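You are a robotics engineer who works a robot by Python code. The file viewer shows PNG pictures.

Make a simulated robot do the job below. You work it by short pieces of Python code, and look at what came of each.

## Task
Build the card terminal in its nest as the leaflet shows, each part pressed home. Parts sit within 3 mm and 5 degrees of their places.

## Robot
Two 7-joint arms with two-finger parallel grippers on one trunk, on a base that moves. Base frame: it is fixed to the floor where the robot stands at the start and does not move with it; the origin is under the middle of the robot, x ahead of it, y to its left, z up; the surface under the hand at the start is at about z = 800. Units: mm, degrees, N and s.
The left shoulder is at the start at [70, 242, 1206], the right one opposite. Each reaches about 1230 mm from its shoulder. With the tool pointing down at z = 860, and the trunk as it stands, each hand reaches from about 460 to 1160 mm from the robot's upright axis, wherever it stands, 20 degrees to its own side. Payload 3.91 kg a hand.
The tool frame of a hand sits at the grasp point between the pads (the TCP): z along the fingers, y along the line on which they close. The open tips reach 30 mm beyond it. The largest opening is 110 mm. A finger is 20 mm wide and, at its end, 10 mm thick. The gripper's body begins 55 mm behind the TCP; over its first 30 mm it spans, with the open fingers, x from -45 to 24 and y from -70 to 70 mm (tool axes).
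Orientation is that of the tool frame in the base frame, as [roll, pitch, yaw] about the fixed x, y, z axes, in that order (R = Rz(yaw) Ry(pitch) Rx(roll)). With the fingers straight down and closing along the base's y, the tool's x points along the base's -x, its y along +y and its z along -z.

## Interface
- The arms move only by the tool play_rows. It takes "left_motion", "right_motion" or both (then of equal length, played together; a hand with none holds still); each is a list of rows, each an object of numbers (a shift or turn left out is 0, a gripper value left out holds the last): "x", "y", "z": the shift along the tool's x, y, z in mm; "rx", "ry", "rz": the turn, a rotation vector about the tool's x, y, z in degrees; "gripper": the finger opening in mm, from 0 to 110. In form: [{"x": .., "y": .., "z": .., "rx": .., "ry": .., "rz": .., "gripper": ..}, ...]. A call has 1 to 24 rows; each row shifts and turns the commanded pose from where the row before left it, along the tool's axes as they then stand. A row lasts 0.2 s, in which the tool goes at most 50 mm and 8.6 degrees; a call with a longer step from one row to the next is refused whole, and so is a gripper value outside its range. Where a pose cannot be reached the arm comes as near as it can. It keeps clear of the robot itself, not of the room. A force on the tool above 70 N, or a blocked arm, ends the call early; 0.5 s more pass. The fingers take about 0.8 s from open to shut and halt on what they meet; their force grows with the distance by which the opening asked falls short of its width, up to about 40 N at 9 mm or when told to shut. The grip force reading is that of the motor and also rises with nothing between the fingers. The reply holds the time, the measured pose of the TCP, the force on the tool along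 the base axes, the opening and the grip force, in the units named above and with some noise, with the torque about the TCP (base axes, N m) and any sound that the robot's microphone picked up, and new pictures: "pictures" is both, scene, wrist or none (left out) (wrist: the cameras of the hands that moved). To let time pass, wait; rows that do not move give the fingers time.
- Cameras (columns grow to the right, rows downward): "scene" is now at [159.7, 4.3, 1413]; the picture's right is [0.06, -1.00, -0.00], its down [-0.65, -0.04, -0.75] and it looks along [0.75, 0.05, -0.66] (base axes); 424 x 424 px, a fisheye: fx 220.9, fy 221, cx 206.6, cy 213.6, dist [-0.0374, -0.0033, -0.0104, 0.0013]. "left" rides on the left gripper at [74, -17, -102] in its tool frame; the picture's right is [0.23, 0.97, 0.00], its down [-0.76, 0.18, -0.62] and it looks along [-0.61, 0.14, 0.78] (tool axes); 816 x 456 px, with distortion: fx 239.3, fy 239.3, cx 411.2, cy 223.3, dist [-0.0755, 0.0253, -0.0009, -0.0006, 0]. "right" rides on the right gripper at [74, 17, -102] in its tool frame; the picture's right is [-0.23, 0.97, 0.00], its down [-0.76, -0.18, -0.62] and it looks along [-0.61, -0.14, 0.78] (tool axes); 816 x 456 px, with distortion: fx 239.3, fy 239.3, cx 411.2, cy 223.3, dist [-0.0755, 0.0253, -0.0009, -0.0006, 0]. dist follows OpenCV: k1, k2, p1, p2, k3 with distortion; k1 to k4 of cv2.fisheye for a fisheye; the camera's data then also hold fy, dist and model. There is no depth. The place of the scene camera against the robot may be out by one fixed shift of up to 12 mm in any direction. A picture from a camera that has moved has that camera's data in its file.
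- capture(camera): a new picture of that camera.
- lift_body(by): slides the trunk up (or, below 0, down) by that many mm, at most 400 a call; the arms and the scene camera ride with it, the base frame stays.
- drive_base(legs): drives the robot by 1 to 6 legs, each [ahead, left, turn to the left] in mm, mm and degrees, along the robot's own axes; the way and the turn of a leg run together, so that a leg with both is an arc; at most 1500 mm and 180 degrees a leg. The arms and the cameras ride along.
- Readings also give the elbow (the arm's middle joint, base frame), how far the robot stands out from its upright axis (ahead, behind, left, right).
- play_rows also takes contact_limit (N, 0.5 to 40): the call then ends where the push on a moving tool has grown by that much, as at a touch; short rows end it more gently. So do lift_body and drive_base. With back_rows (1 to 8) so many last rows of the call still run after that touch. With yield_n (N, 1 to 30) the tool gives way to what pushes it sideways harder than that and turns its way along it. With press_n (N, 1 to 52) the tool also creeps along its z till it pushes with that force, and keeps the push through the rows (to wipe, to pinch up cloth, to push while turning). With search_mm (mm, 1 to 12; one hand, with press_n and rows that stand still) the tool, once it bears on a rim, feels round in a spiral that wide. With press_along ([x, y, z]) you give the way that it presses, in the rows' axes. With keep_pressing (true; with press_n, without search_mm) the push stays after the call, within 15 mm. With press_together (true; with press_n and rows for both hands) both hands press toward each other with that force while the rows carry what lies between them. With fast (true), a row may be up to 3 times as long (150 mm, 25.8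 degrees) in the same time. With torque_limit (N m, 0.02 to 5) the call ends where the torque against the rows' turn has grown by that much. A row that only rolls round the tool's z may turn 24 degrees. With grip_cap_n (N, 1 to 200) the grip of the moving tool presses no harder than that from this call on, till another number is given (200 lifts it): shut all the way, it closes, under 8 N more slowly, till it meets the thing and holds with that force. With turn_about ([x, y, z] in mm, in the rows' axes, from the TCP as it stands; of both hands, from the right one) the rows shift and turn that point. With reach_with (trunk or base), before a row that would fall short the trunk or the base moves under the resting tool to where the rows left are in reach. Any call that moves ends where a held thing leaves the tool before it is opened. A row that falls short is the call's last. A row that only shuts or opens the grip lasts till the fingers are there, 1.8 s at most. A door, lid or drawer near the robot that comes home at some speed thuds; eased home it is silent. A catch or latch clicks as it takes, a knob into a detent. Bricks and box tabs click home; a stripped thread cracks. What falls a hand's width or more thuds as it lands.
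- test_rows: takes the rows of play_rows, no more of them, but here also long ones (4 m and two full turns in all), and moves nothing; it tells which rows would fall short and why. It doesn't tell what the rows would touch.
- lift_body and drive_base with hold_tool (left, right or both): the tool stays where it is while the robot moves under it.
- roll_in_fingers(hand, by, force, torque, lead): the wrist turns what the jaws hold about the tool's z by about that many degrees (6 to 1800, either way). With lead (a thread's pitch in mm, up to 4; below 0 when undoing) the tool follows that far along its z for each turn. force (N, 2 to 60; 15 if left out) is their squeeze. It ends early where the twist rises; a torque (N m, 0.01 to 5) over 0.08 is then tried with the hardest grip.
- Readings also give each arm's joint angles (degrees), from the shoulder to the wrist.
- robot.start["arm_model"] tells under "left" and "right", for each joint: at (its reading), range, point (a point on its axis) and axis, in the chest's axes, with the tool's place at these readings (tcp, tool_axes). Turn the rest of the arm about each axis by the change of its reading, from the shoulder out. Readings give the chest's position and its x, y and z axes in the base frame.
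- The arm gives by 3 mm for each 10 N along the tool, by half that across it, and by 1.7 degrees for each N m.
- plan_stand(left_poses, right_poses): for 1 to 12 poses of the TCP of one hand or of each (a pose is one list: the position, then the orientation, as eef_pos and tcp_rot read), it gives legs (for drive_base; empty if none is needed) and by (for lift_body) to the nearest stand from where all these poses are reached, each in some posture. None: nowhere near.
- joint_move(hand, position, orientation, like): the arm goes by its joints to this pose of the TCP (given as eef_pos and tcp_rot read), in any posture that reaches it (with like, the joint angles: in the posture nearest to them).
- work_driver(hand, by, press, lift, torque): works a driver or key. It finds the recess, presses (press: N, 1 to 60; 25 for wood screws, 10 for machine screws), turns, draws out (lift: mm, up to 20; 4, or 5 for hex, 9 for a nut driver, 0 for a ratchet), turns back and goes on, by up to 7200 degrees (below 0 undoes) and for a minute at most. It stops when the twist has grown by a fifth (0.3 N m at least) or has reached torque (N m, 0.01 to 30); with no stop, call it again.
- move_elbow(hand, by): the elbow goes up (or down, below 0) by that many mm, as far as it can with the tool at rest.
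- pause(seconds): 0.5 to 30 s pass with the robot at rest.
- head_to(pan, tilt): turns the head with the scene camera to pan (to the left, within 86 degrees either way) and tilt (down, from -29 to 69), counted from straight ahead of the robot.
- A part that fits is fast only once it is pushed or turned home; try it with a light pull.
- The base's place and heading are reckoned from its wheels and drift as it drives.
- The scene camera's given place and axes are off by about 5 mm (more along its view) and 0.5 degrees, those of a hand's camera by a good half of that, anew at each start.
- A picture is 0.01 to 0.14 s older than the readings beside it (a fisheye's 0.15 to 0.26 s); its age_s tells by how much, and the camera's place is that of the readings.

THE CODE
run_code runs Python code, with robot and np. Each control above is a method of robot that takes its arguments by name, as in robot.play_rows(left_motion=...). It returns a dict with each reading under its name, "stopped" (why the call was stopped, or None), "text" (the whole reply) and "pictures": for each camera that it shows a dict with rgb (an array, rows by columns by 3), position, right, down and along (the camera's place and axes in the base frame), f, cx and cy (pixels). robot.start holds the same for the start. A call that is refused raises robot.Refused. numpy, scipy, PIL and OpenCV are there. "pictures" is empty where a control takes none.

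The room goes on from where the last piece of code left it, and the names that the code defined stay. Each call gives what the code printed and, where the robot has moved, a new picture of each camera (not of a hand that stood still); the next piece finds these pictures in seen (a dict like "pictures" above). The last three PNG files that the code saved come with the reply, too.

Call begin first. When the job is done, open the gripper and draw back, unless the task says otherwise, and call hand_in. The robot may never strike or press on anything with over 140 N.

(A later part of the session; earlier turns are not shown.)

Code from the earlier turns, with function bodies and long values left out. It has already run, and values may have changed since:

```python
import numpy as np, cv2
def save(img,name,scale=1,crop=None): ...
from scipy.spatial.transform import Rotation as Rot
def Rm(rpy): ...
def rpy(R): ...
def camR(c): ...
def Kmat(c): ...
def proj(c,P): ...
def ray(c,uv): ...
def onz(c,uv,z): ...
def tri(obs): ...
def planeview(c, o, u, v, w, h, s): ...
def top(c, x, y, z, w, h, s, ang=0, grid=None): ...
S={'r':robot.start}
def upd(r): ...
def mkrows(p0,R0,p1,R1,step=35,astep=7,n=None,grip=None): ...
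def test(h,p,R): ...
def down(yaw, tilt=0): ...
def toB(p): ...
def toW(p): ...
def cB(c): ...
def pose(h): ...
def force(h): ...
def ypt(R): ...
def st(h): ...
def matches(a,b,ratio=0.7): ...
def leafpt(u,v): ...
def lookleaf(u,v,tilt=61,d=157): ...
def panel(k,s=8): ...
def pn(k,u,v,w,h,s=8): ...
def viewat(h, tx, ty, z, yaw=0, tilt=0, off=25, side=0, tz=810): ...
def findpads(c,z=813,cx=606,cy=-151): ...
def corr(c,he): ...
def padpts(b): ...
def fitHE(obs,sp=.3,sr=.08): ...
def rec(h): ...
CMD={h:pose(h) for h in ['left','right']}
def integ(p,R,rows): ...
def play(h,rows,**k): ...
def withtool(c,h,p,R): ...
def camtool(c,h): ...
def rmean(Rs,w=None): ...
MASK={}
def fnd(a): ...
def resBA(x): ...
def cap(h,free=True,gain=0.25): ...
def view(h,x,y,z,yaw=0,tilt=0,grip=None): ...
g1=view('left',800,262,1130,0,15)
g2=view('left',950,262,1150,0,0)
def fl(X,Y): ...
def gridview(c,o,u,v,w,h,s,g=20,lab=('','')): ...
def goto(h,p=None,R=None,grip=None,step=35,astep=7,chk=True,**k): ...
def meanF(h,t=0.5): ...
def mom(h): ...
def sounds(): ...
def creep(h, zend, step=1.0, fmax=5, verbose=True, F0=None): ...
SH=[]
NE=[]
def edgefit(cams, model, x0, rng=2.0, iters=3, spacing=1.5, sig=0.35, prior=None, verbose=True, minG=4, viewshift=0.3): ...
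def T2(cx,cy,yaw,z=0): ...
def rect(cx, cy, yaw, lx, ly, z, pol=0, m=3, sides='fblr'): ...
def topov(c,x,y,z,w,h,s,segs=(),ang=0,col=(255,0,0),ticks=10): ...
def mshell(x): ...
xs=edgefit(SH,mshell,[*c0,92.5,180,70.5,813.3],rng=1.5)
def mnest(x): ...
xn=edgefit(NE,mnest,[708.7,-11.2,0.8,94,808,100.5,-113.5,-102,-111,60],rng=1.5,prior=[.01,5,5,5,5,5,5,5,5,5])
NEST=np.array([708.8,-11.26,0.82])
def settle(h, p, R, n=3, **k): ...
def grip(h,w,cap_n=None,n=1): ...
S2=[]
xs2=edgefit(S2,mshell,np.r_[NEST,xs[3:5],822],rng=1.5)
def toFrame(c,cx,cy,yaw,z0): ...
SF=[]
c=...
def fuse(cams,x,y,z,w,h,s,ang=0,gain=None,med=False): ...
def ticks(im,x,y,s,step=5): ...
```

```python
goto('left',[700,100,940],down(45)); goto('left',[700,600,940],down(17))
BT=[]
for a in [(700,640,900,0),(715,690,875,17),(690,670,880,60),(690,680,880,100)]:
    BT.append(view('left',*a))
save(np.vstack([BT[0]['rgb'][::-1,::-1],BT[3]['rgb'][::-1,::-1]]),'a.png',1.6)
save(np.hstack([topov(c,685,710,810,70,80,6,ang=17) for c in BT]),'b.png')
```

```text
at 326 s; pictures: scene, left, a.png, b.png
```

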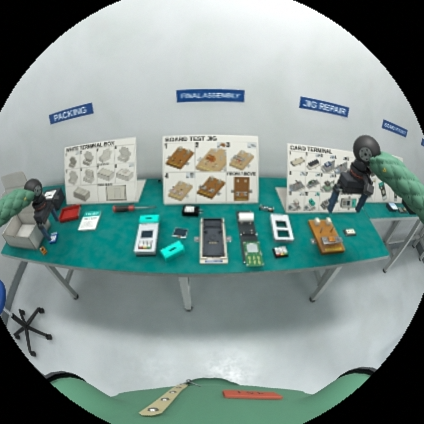

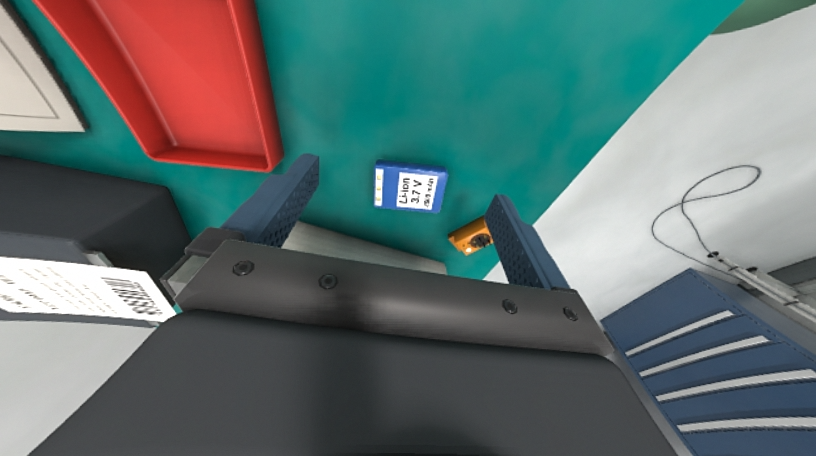

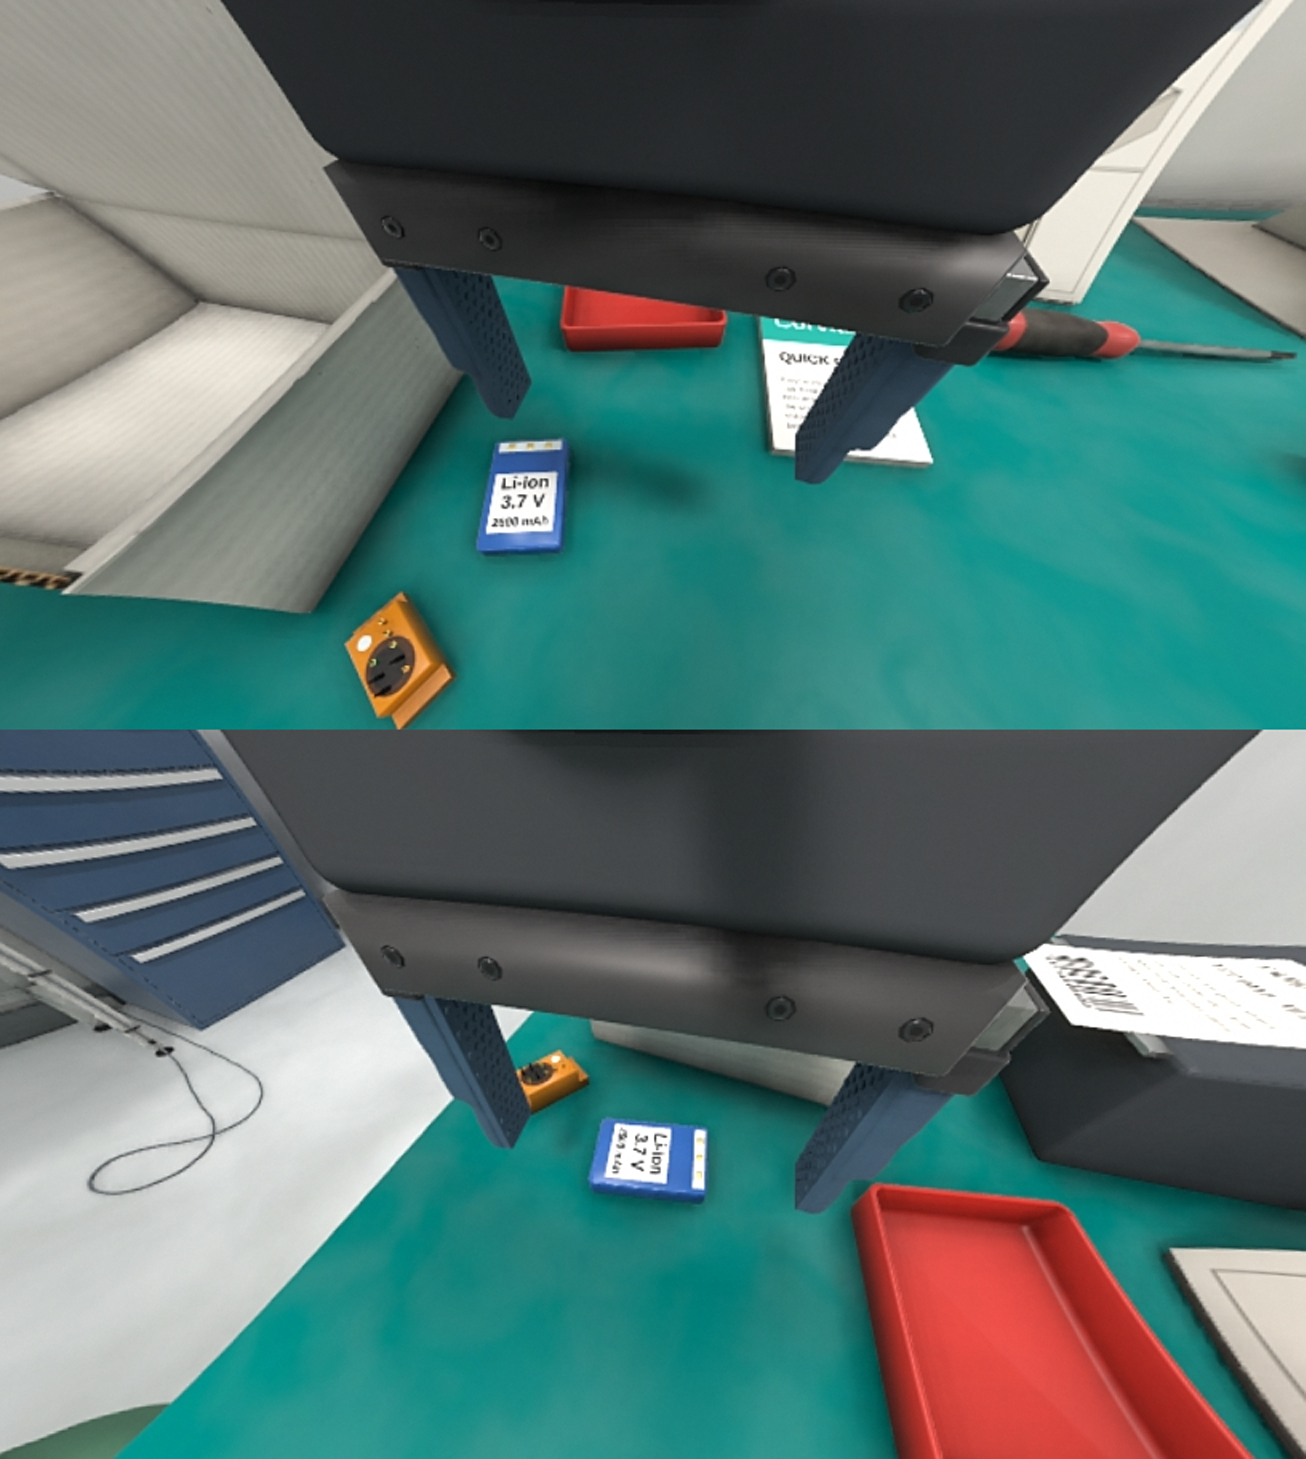

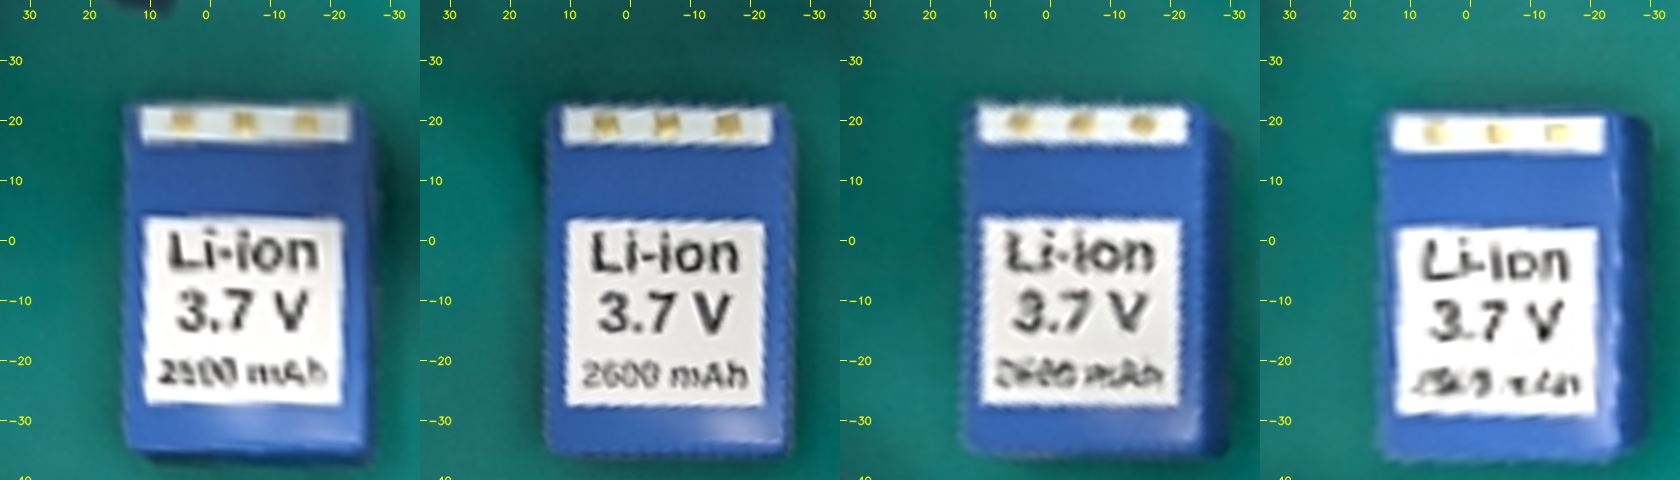

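```python
def mbat(x):
    cx,cy,yaw,z,la,lb_,lw,sa=x; T=T2(cx,cy,yaw)
    p=T((la+lb_)/2,0,0)
    return rect(p[0],p[1],yaw,la-lb_,lw,z,1,1.5)+[(T(sa,16,z),T(sa,-16,z),1)]
xb=edgefit(BT,mbat,[680.4,702.8,16.7,810.5,9.8,-21.2,33,22.5],prior=[3,3,3,3,.01,3,3,3],rng=1.5)
BF=[toFrame(c,*xb[:3],0) for c in BT]
save(np.hstack([ticks(top(c,0,0,xb[3]-1,56,72,8),0,0,8) for c in BF[:3]]),'a.png')
def mbato(x): return rect(x[0],x[1],x[2],x[3],x[4],x[5],0,5)
print(edgefit(BF[1:2],mbato,[0,0,0,58,39,xb[3]-1.5],prior=[3,3,3,3,3,.01],viewshift=0))
print(onz(BT[0],fl(310*2/1.6,612*2/1.6),800), onz(BT[0],fl(462*2/1.6,375*2/1.6),800),[onz(BT[0],fl(62*2/1.6,594*2/1.6),z) for z in (870,880,890)])
```

```text
fit [679.81 701.53  16.58 813.28   9.8  -20.7   32.55  22.09] n [95, 95, 95, 95] med res mm 0.10 shift [0.3  0.22 0.24]
fit [  0.37  -0.46  -0.05  57.25  41.54 811.78] n [97] med res mm 0.09 shift [0. 0. 0.]
[  0.3695517   -0.45559954  -0.04544964  57.25089973  41.54449875 811.78256018]
[604.83599829 780.28044611 800.        ] [747.49082941 781.54174279 800.        ] [array([601.32938853, 800.72190371, 870.        ]), array([603.03302026, 787.45098899, 880.        ]), array([604.73665199, 774.18007427, 890.        ])]
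at 326 s; pictures: a.png
```

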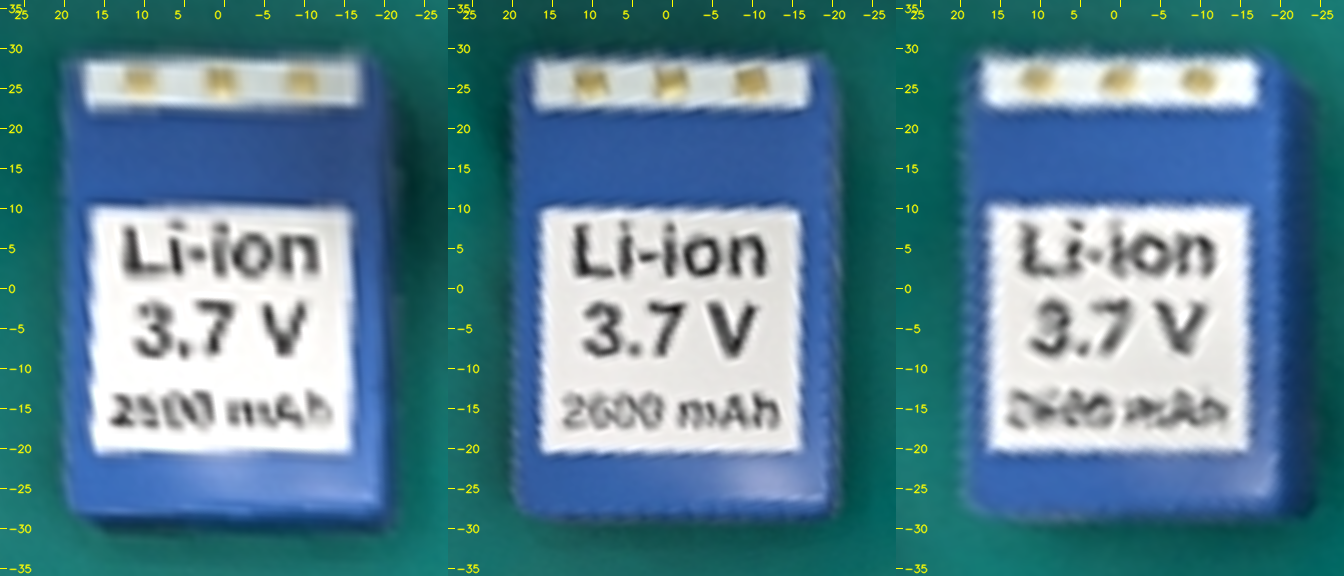

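```python
pb=T2(*xb[:3])(0.3,0,0)
goto('left',[pb[0],pb[1]-10,885],down(xb[2]),grip=56)
c=settle('left',[pb[0],pb[1],852],down(xb[2]))
FIX=lambda n,k=3:[3,3,3]+[.01]*(n-3)
x=edgefit([c],mbat,xb,prior=FIX(8),viewshift=0)
o=creep('left',834,6,3)
grip('left',0,20)
goto('left',[pb[0],pb[1],870],step=10); st('left')
upd(robot.pause(seconds=0.5)); c=cap('left')
def inhand(c,model,x0,zi=3,zprior=2,**k):
    pr=FIX(len(x0)); pr[zi]=zprior
    x=edgefit([c],model,x0,prior=pr,viewshift=0,**k)
    y=ypt(c['tR']); Rz=Rot.from_euler('z',y[0],degrees=True).as_matrix()
    print('in hand (fwd,left,up)',np.round(Rz.T@(np.array([x[0],x[1],x[zi]])-c['tp']),2),'dyaw %.2f'%(x[2]-y[0]),'tilt/lean',np.round(y[1:],2))
    return x
x0=xb.copy(); x0[3]+=36
x=inhand(c,mbat,x0)
save(topov(c,pb[0],pb[1],x[3],80,80,8,mbat(x),ang=xb[2]),'a.png')
```

```text
fit [679.11 701.63  16.82 813.28   9.8  -20.7   32.55  22.09] n [95] med res mm 0.15 shift [0. 0. 0.]
z 845.9 read 845.5 F [-1.1  0.5  0.3] M [ 0.02 -0.01  0.03] w 56.4 
z 839.9 read 839.5 F [-0.4 -0.7  0.1] M [-0.03  0.03 -0.02] w 56.4 
z 834.0 read 833.5 F [0.3 0.9 0.7] M [-0.   -0.01 -0.03] w 56.4 
left t 338.1 pos [679.7 701.6 833.5] yaw/tilt/lean [16.7 -0.1  0.1] F [0.3 0.9 0.5] M [ 0.03 -0.03  0.03] w 39.2 gf 19.5 stop None
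   > left joints allow a turn about the tool's z of: [20.0, -320.0]
left t 339.4 pos [679.8 701.  870.8] yaw/tilt/lean [16.5 -0.1  0.1] F [-0.2  0.7 -0.6] M [0.   0.   0.02] w 39.2 gf 19.4 stop None
   > left joints allow a turn about the tool's z of: [20.0, -320.0]
fit [679.39 701.49  16.67 848.46   9.8  -20.7   32.55  22.09] n [95] med res mm 0.01 shift [0. 0. 0.]
in hand (fwd,left,up) [ -0.44   0.31 -22.12] dyaw 0.03 tilt/lean [-0.19  0.13]
at 340 s; pictures: scene, left, a.png
```

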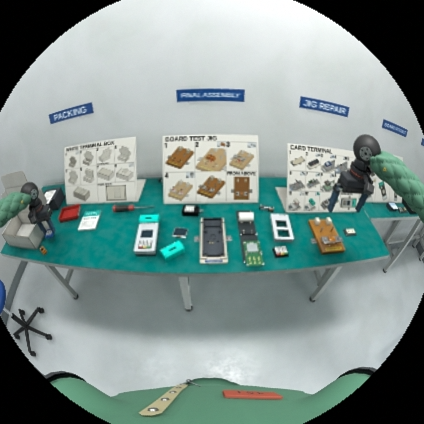

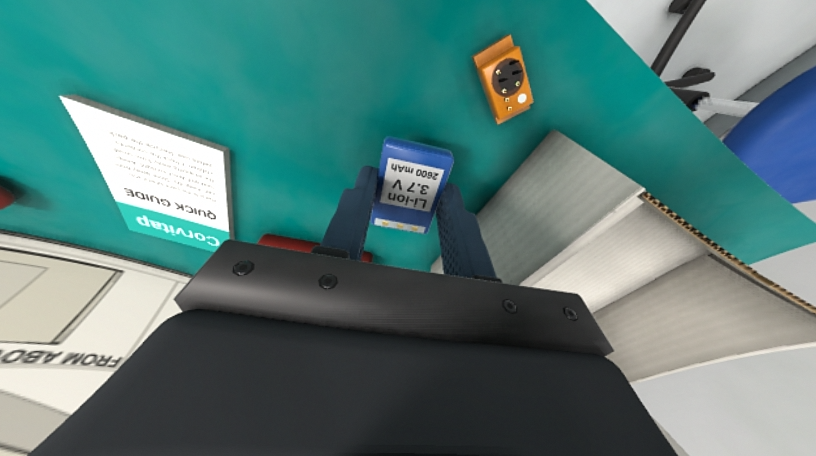

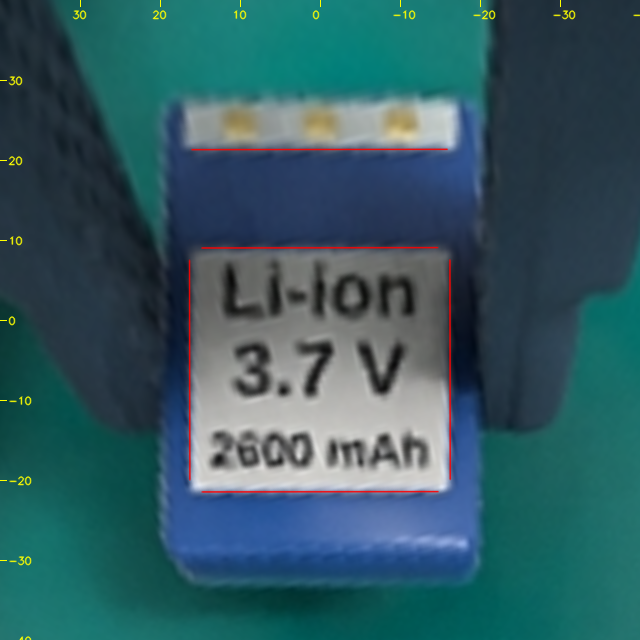

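```python
SHP=np.array([709.14,-10.93,0.74]); TS=T2(*SHP); Z0=807.7
def shellrel(c,z=Z0+13.8,model=None,**k):
    # camera re-expressed in the shell's frame, pinned on the shell's rim
    x=edgefit([c],model or mshell,np.r_[SHP,178,70,z],prior=[1.5,1.5,.3,.01,.01,.7],viewshift=0,rng=1.5,verbose=False,**k)
    print('shell seen at',np.round(x[:3]-SHP,2),'dz %.2f'%(x[5]-z))
    return toFrame(c,x[0],x[1],x[2],x[5]-13.8)
goto('left',[680,650,920],down(10)); 
p=TS(-52.6,0,0)
goto('left',[p[0],p[1],920],down(SHP[2]))
c=settle('left',[p[0],p[1],857],down(SHP[2]))
d=shellrel(c); print('tcp in shell',np.round(d['tp'],2),np.round(ypt(d['tR']),2))
x0=xb.copy(); x0[:4]=[-53,0,0,d['tp'][2]-22]
x=inhand(d,mbat,x0,zprior=.01)
def guides(z): return [((xx,yy,z),(xx+7*-np.sign(xx+52),yy,z)) for xx in (-22.2,-83.3) for yy in (21.3,-21.3)]+[((xx,yy,z),(xx,yy*0.66,z)) for xx in (-22.2,-83.3) for yy in (21.3,-21.3)]
save(topov(d,-50,0,7,90,100,8,guides(7)),'a.png')
```

```text
shell seen at [ 1.84  1.23 -0.19] dz -1.60
tcp in shell [-54.69  -1.74  50.06] [ 0.11  0.2  -0.03]
fit [-54.99  -1.5    0.18  28.06   9.8  -20.7   32.55  22.09] n [95] med res mm 0.09 shift [0. 0. 0.]
in hand (fwd,left,up) [ -0.3    0.24 -22.  ] dyaw 0.07 tilt/lean [ 0.2  -0.03]
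at 350 s; pictures: scene, left, a.png
```

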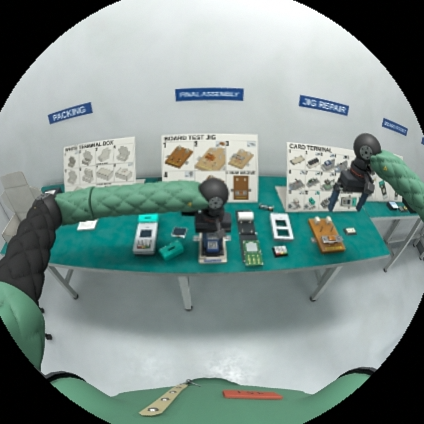

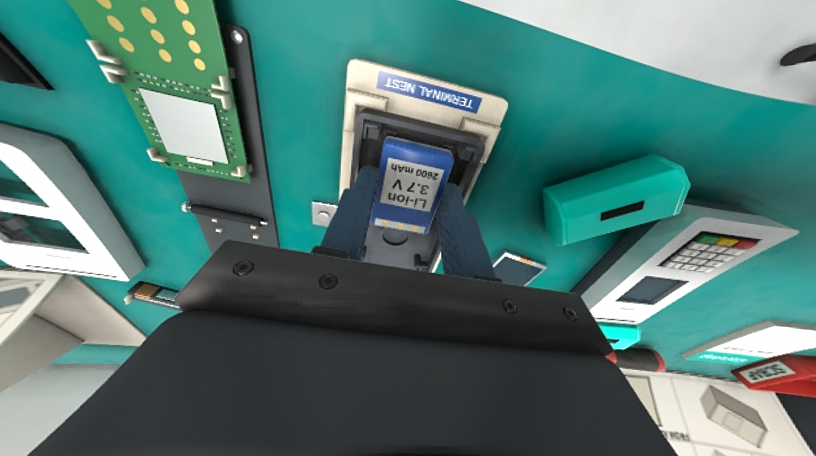

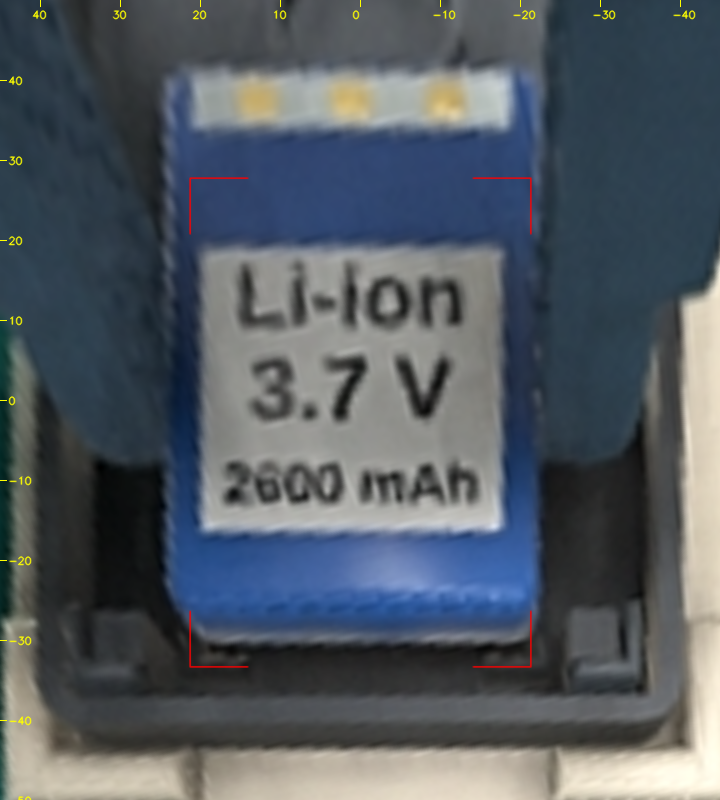

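```python
BODY={'left':[(0,456),(15,450),(170,305),(168,295),(220,234),(585,288),(620,350),(690,456)],
      'right':[(0,456),(120,450),(198,345),(232,282),(588,232),(634,295),(775,450),(816,456)]}
def boxpts(x0,x1,y0,y1,z0,z1):
    g=np.linspace(0,1,4); return np.array([[x0+(x1-x0)*a,y0+(y1-y0)*b_,z0+(z1-z0)*c_] for a in g for b_ in g for c_ in g])
def setmask(c,w=None,held=None):
    h=c['hand']; w=S['r'][h+'_grip_width'] if w is None else w
    m=np.full((456,816),255,np.uint8); cv2.fillPoly(m,[np.array(BODY[h])],0); m[:4]=0;m[:,:4]=0;m[:,-4:]=0
    bx=[]
    for sg in (1,-1):
        bx+=[boxpts(-12,12,sg*(w/2-1.5),sg*(w/2+12.5),0,31),boxpts(-13,13,sg*(w/2-1.5),sg*(w/2+17),-55,8)]
    if held is not None: bx.append(boxpts(*held))
    for b_ in bx:
        uv=proj(c,c['tp']+b_@c['tR'].T); uv=uv[uv[:,0]>-5e3]
        cv2.fillConvexPoly(m,cv2.convexHull(np.round(uv).astype(np.int32)),0)
    c['mask']=m; return c
def mn2(x):
    cx,cy,yaw,zp,W,yc,xa,xb_,la,lb_,ly0,ly1=x; T=T2(cx,cy,yaw)
    return [(T(70,yc+W/2,zp),T(20,yc+W/2,zp),1),(T(-20,yc+W/2,zp),T(-70,yc+W/2,zp),1),(T(-70,yc-W/2,zp),T(-20,yc-W/2,zp),1),(T(20,yc-W/2,zp),T(70,yc-W/2,zp),1),
            (T(-100,yc+W/2,zp),T(-109,yc+W/2,zp),1),(T(-109,yc-W/2,zp),T(-100,yc-W/2,zp),1),
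            (T(xa,-18,zp),T(xa,18,zp),1),(T(xb_,38,zp),T(xb_,-38,zp),1),(T(la,-28,zp),T(la,28,zp),-1),(T(lb_,28,zp),T(lb_,-28,zp),-1),
            (T(la-1,ly1,zp),T(lb_+1,ly1,zp),-1),(T(lb_+1,ly0,zp),T(la-1,ly0,zp),-1)]
xn2=edgefit(NE+[S2[0],S2[4]],mn2,[*SHP,807.7,94.3,-.3,101,-114.4,-103.2,-111.8,-30,29.5],prior=[.01,.01,.01]+[3]*9,rng=1.2)
def mref(x,rim=True):
    T=T2(*x[:3]); segs=mn2(np.r_[x[:3],x[3],xn2[4:]])
    return segs+(rect(x[0],x[1],x[2],178,70,x[3]+13.8,-1,10) if rim else [])
def pin(c,model=mref,z=None,pr=(1,1,.2,.7),**k):
    z=xn2[3] if z is None else z
    x=edgefit([c],model,np.r_[SHP,z],prior=pr,viewshift=0,rng=1.5,verbose=False,**k)
    d=toFrame(c,x[0],x[1],x[2],x[3]-z+Z0)
    print('ref seen off by',np.round(x-np.r_[SHP,z],2),'| tcp in shell',np.round(d['tp'],2),np.round(ypt(d['tR']),2))
    return d
setmask(c,held=(-30,30,-21,21,21,35))
d=pin(c); d=pin(c,lambda x:mref(x,False)); print(CMD['left'][0],c['tp'],p)
im=c['rgb'].copy(); im[c['mask']==0]//=2; save(im,'a.png',1.5)
```

```text
fit [ 709.14  -10.93    0.74  807.69   94.51   -0.38  100.81 -114.5  -103.34 -111.9   -30.34   29.54] n [232, 85, 280, 270, 205, 124, 242, 287] med res mm 0.10 shift [0.4  0.46 0.68]
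ref seen off by [1.23 0.54 0.01 0.21] | tcp in shell [-54.07  -0.87  48.25] [-0.09  0.2  -0.03]
ref seen off by [1.2  0.51 0.   0.02] | tcp in shell [-54.04  -0.85  48.43] [-0.08  0.2  -0.03]
[656.50523559 -11.66861494 856.85924912] [656.30947853 -11.96502429 856.15549474] [656.544387   -11.60933307   0.        ]
at 350 s; pictures: a.png
```

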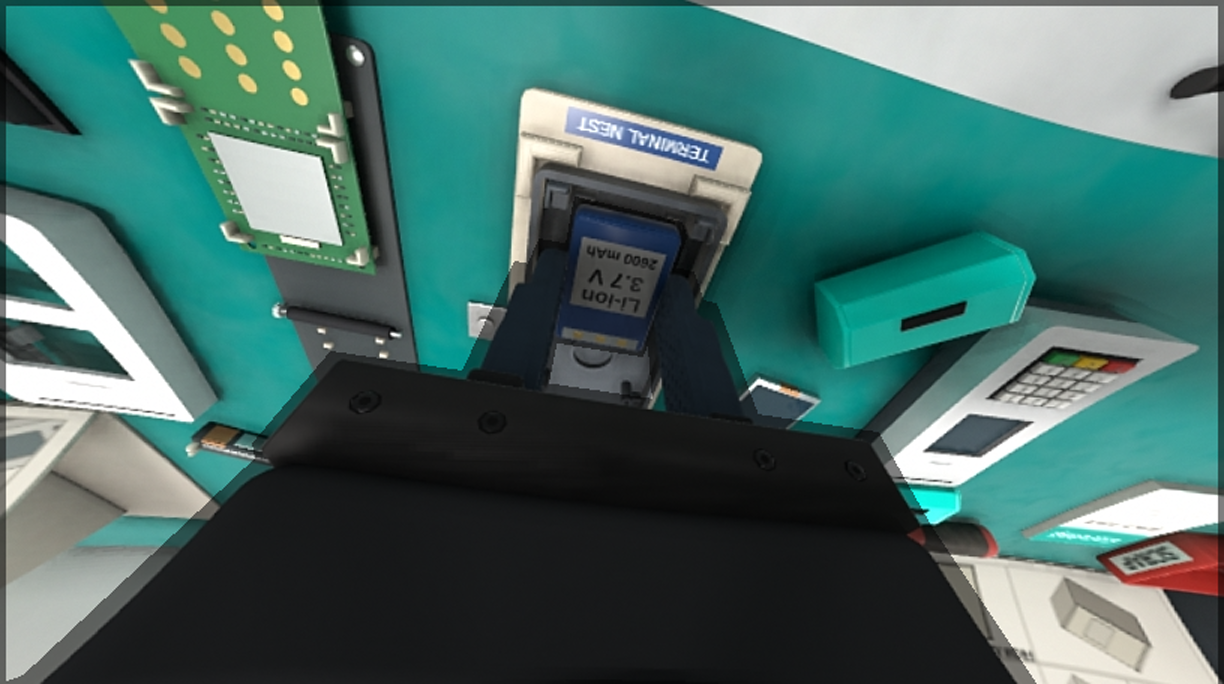

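```python
RS=Rot.from_euler('z',SHP[2],degrees=True).as_matrix()
def nudge(h,dx=0,dy=0,dz=0,dyaw=0):
    p,R=CMD[h]; goto(h,p+RS@np.array([dx,dy,dz],float),Rot.from_euler('z',dyaw,degrees=True).as_matrix()@R,chk=False); upd(robot.pause(seconds=0.5))
def look(h,held=None,model=mref,**k):
    c=cap(h,gain=0); setmask(c,held=held); return pin(c,model,**k)
HB=(-30,30,-21,21,21,35)
nudge('left',1.3,0.6,-2); d=look('left',HB)
nudge('left',0,0,-2); d=look('left',HB)
```

```text
ref seen off by [ 0.79  0.41 -0.01  0.31] | tcp in shell [-52.14   0.28  46.73] [-0.13  0.19 -0.05]
ref seen off by [1.13 0.3  0.01 0.19] | tcp in shell [-53.1    0.49  44.48] [-0.09  0.18 -0.05]
at 352 s; pictures: scene, left
```

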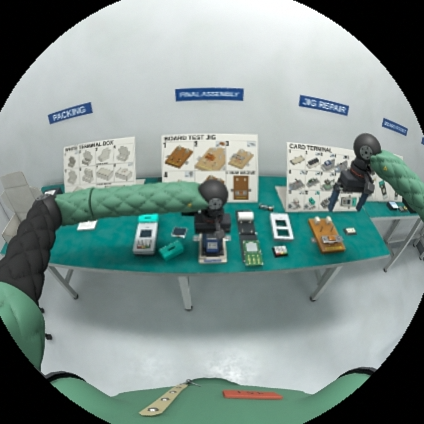

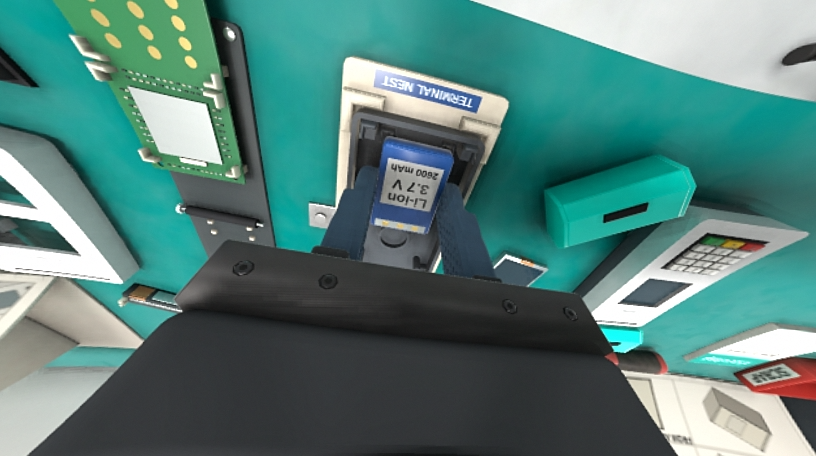

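```python
nudge('left',0.2,-0.5,0)
o=creep('left',838,1,8); d=look('left',HB)
```

```text
z 851.9 read 851.2 F [ 0.9 -0.6  0.6] M [ 0.01  0.03 -0.01] w 39.2 
z 848.9 read 847.3 F [-1.1 -0.6  0.1] M [-0.03  0.01  0.01] w 39.2 
z 847.9 read 846.9 F [ 0.1 -0.8  0.4] M [-0.02  0.02 -0.02] w 39.2 
z 846.9 read 845.7 F [ 0.8 -0.5 -1.5] M [-0.02 -0.02 -0.01] w 39.2 
z 845.9 read 845.5 F [ 0.8 -1.  -0.3] M [-0.03  0.    0.  ] w 39.2 
z 844.9 read 845.3 F [ 0.1 -2.4  1.4] M [-0.13  0.07  0.05] w 39.2 ['heard: snap']
z 843.9 read 845.2 F [ 0.6 -4.   3.3] M [-0.1  -0.03  0.  ] w 39.2 
z 842.9 read 845.2 F [ 0.  -4.3  5.8] M [-0.1   0.04  0.02] w 39.2 
z 841.9 read 845.2 F [-0.2 -4.2  7.7] M [-0.06  0.04  0.01] w 39.2 
z 840.9 read 844.5 F [-1.3 -3.6 10.1] M [-0.05  0.04  0.04] w 39.2 
ref seen off by [-0.36  0.7   0.   -0.28] | tcp in shell [-53.11  -0.26  37.43] [-0.03 -0.07  0.15]
at 365 s; pictures: scene, left
```

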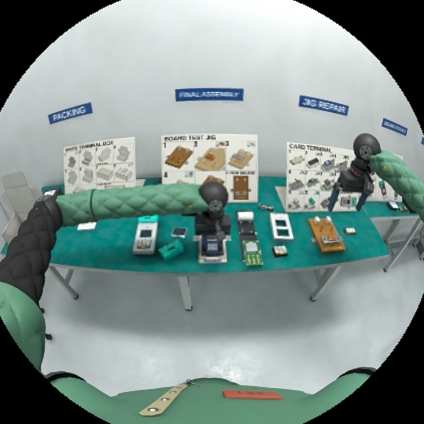

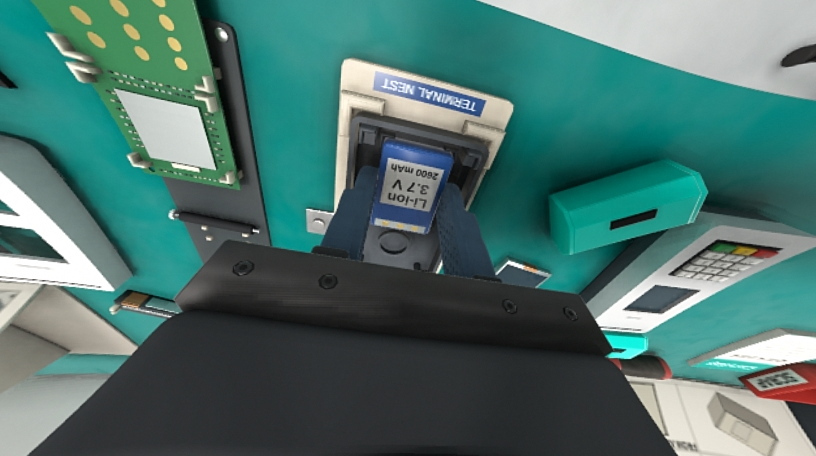

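```python
o=creep('left',838,1,15,F0=np.zeros(3))
goto('left',[*CMD['left'][0][:2],845],chk=False)
grip('left',45)
goto('left',[*CMD['left'][0][:2],880],step=12); grip('left',110)
c=view('left',690,-5,876,0); d=pin(setmask(c))
x0=xb.copy(); x0[:4]=[-53,0,0,15]
x=edgefit([d],mbat,x0,prior=[3,3,3,2]+[.01]*4,viewshift=0)
save(ticks(top(d,-40,0,12,100,140,6),-40,0,6),'a.png')
```

```text
z 839.9 read 844.5 F [-3.8 -2.6 12.7] M [-0.1   0.05  0.  ] w 39.2 
z 838.9 read 844.5 F [-2.1 -2.8 14.9] M [-0.07  0.07  0.05] w 39.2 
z 838.0 read 844.5 F [-4.6 -2.2 17.2] M [-0.04  0.07  0.03] w 39.2 
left t 370.8 pos [654.5 -11.4 846.6] yaw/tilt/lean [ 0.6 -0.2  0.4] F [ 0.1 -0.3  0.2] M [-0.01  0.04 -0.01] w 45.2 gf 0.0 stop None
   > left joints allow a turn about the tool's z of: [70.0, -280.0]
left t 373.4 pos [657.4 -10.8 879.9] yaw/tilt/lean [0.7 0.3 0.5] F [-0.3 -1.1  0.3] M [-0.01  0.02 -0.04] w 110.1 gf 0.0 stop None
   > left joints allow a turn about the tool's z of: [70.0, -280.0]
ref seen off by [ 0.74  0.15 -0.01  0.16] | tcp in shell [-20.34   6.4   67.8 ] [-0.5   0.19  0.49]
fit [-54.25  -0.06  -0.09  16.05   9.8  -20.7   32.55  22.09] n [95] med res mm 0.02 shift [0. 0. 0.]
at 375 s; pictures: scene, left, a.png
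```

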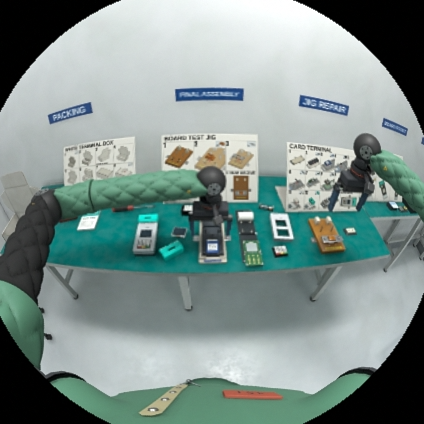

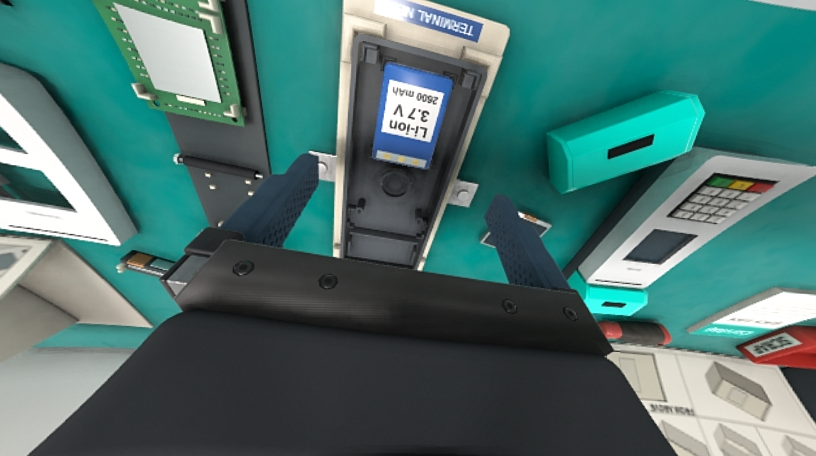

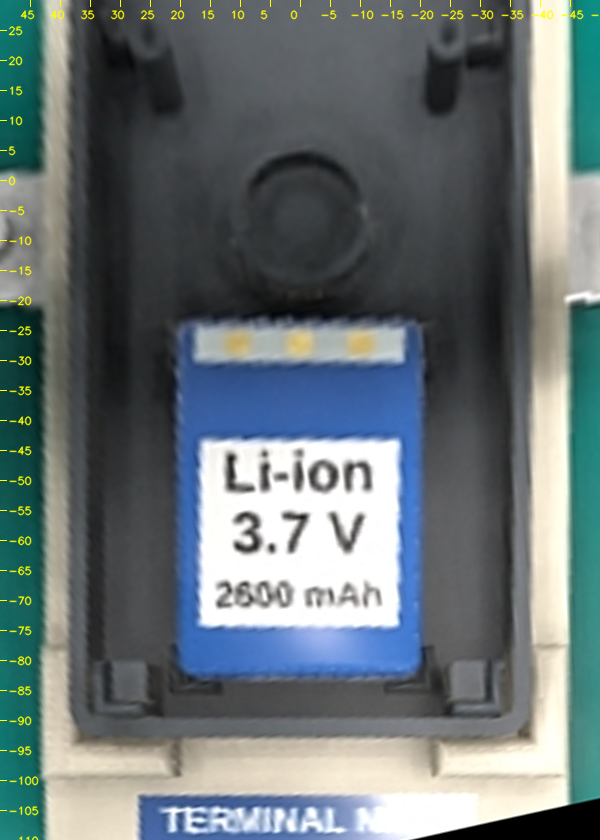

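```python
RG=down(-4,35); zc=RG[:,2]
tipG=np.array([1104,261,807.3]); pG=tipG-30*zc
goto('left',[720,150,1000],down(0),grip=46)
goto('left',pG-260*zc,RG); st('left'); print(toB(S['r']['left_elbow']))
upd(robot.pause(seconds=0.5)); k1=cap('left')
print(robot.test_rows(left_motion=[dict(z=26)]*10)['text'])
goto('left',pG-180*zc,RG,step=15); st('left'); print(toB(S['r']['left_elbow']))
upd(robot.pause(seconds=0.5)); k2=cap('left')
def drawpts(c,segs,scale=2):
    im=cv2.resize(c['rgb'],None,fx=scale,fy=scale,interpolation=cv2.INTER_CUBIC)
    for a,b_ in segs:
        uv=(proj(c,np.linspace(a,b_,30))+.5)*scale-.5
        for q in uv:
            if q[0]>-5e3: cv2.circle(im,(int(round(q[0])),int(round(q[1]))),1,(255,0,0),-1)
    return im[::-1,::-1].copy()
ED=[([912,203,804],[1058,205,1064]),([928,330.5,805],[1072,332.5,1064]),([912,203,803],[1103,205,803]),([928,330.5,803],[1117,333,803])]
save(drawpts(k1,ED),'a.png'); save(drawpts(k2,ED),'b.png')
```

```text
left t 378.8 pos [ 937.7  271.9 1045.3] yaw/tilt/lean [-4.  34.7  0.2] F [0.6 0.1 0.3] M [-0.01  0.03  0.03] w 46.2 gf 0.2 stop None
   > left joints allow a turn about the tool's z of: [40.0, -340.0]
[ 454.28479367  621.13760653 1168.5       ]
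every row is in reach
left t 381.1 pos [983.2 270.1 979.1] yaw/tilt/lean [-3.9 34.8  0.2] F [-0.   0.9  0. ] M [ 0.03 -0.01  0.02] w 46.2 gf 0.1 stop None
   > left joints allow a turn about the tool's z of: [40.0, -340.0]
[ 476.87320968  590.40304191 1138.7       ]
at 382 s; pictures: scene, left, a.png, b.png
```

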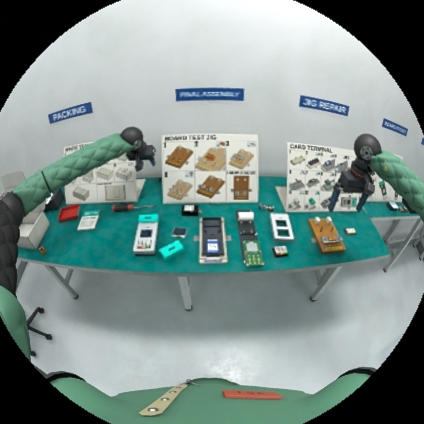

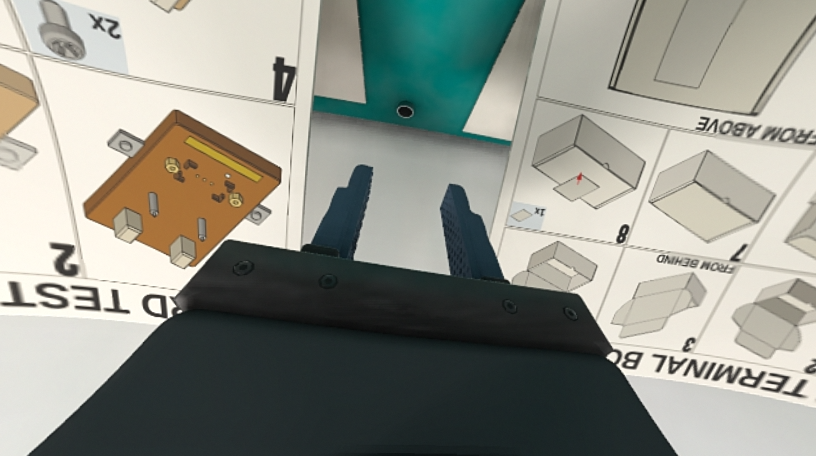

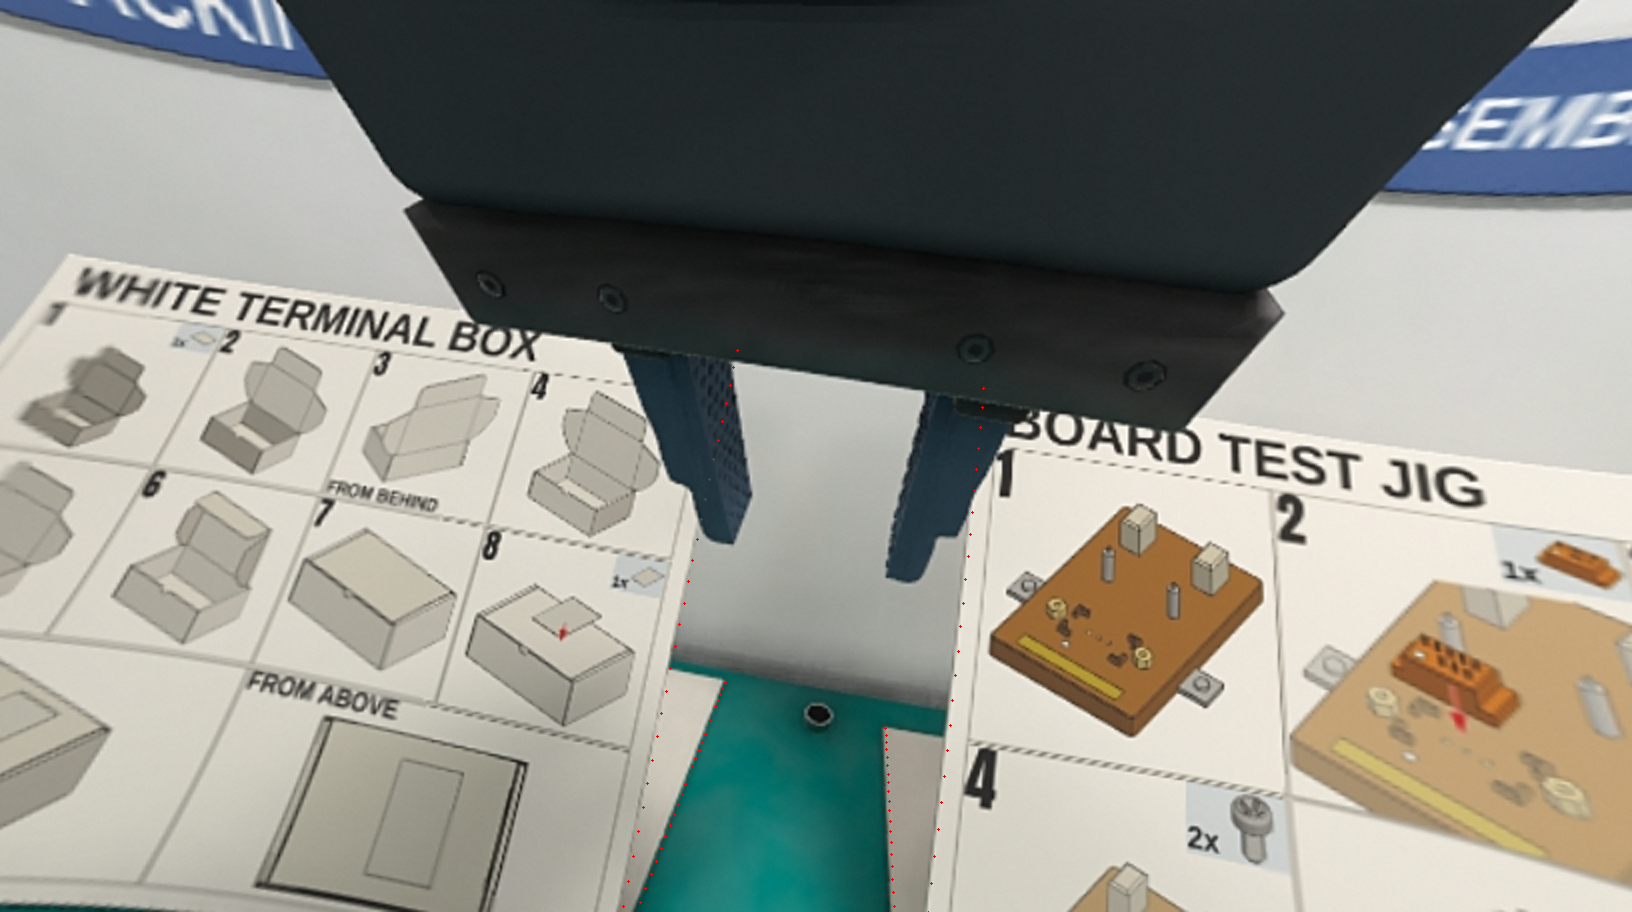

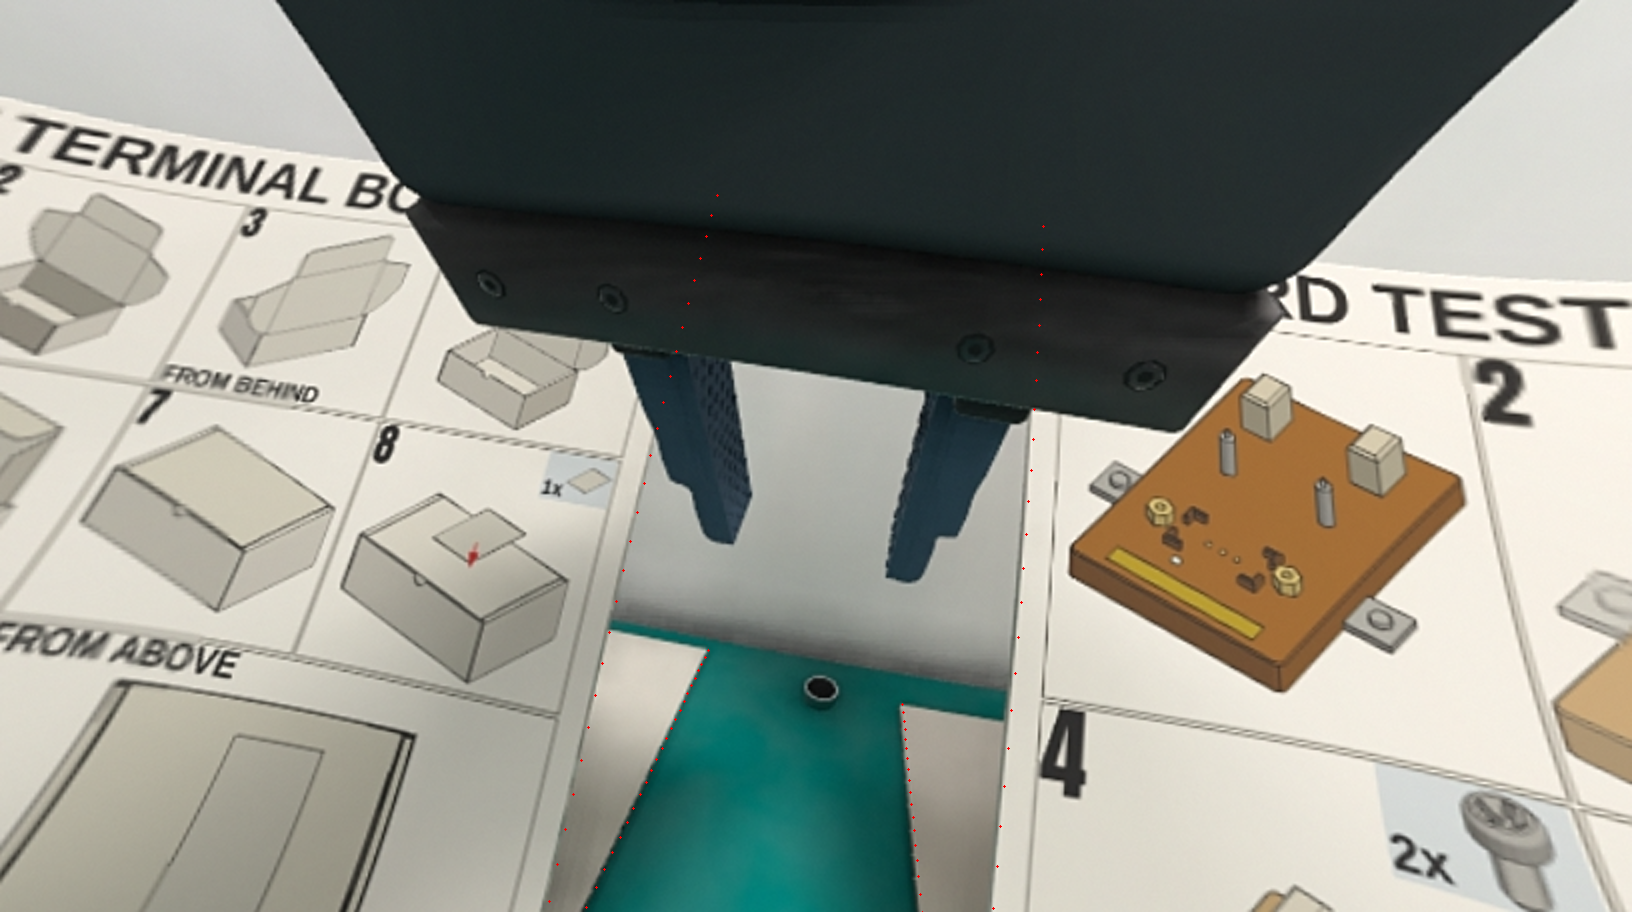

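```python
def slide(h,p1,step=10,fmax=3):
    F0=meanF(h); p0=CMD[h][0].copy(); n=int(np.ceil(np.linalg.norm(p1-p0)/step))
    for i in range(1,n+1):
        p,R=CMD[h]; t=R.T@(p0+(p1-p0)*i/n-p)
        rows=[dict(x=float(t[0]/2),y=float(t[1]/2),z=float(t[2]/2))]*2+[dict(x=0)]*3
        r=upd(robot.play_rows(**{h+'_motion':rows})); CMD[h]=integ(p,R,rows); F=force(h)-F0
        if np.linalg.norm(F)>fmax or r['stopped'] or sounds(): print('halt',np.round(F,1),sounds()); st(h); return False
    return True
KS=[k1,k2]
for s_ in (120,60,25):
    ok=slide('left',pG-s_*zc)
    if not ok: break
    KS.append(cap('left')); st('left')
print(toB(S['r']['left_elbow']))
def circ(cx,cy,z,r,pol=0,n=16,a0=0,a1=360):
    a=np.radians(np.linspace(a0,a1,n+1)); r=r/np.cos((a[1]-a[0])/2)*0.995
    return [((cx+r*np.cos(a[i]),cy+r*np.sin(a[i]),z),(cx+r*np.cos(a[i+1]),cy+r*np.sin(a[i+1]),z),pol) for i in range(n)]
for k in KS: setmask(k,46)
def mspk(x): return circ(x[0],x[1],x[2],x[3],-1)
xk=edgefit(KS+[g1,g2],mspk,[1097.3,255,809,8],rng=2)
save(np.hstack([topov(k,*xk[:3],40,50,8,mspk(xk)) for k in KS[2:]+[g2]]),'a.png')
```

```text
left t 389.8 pos [1017.7  268.   929.4] yaw/tilt/lean [-3.9 34.8  0.2] F [-0.2 -0.   0.9] M [0.01 0.   0.  ] w 46.2 gf 0.0 stop None
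   > left joints allow a turn about the tool's z of: [40.0, -340.0]
left t 398.1 pos [1051.7  263.8  880.5] yaw/tilt/lean [-3.9 34.8  0.2] F [-0.1  0.   0.2] M [-0.01  0.03  0.02] w 46.2 gf 0.0 stop None
   > left joints allow a turn about the tool's z of: [30.0, -340.0]
left t 403.0 pos [1072.3  263.4  852.6] yaw/tilt/lean [-3.9 34.8  0.2] F [-0.1  0.   0.6] M [ 0.01 -0.02 -0.03] w 46.2 gf 0.1 stop None
   > left joints allow a turn about the tool's z of: [30.0, -340.0]
[ 521.00148927  514.5759693  1081.9       ]
fit [1096.44  256.2   810.49    7.97] n [32, 32, 32, 29, 31, 24, 24] med res mm 0.20 shift [0.39 1.08 0.26]
at 403 s; pictures: scene, left, a.png
```

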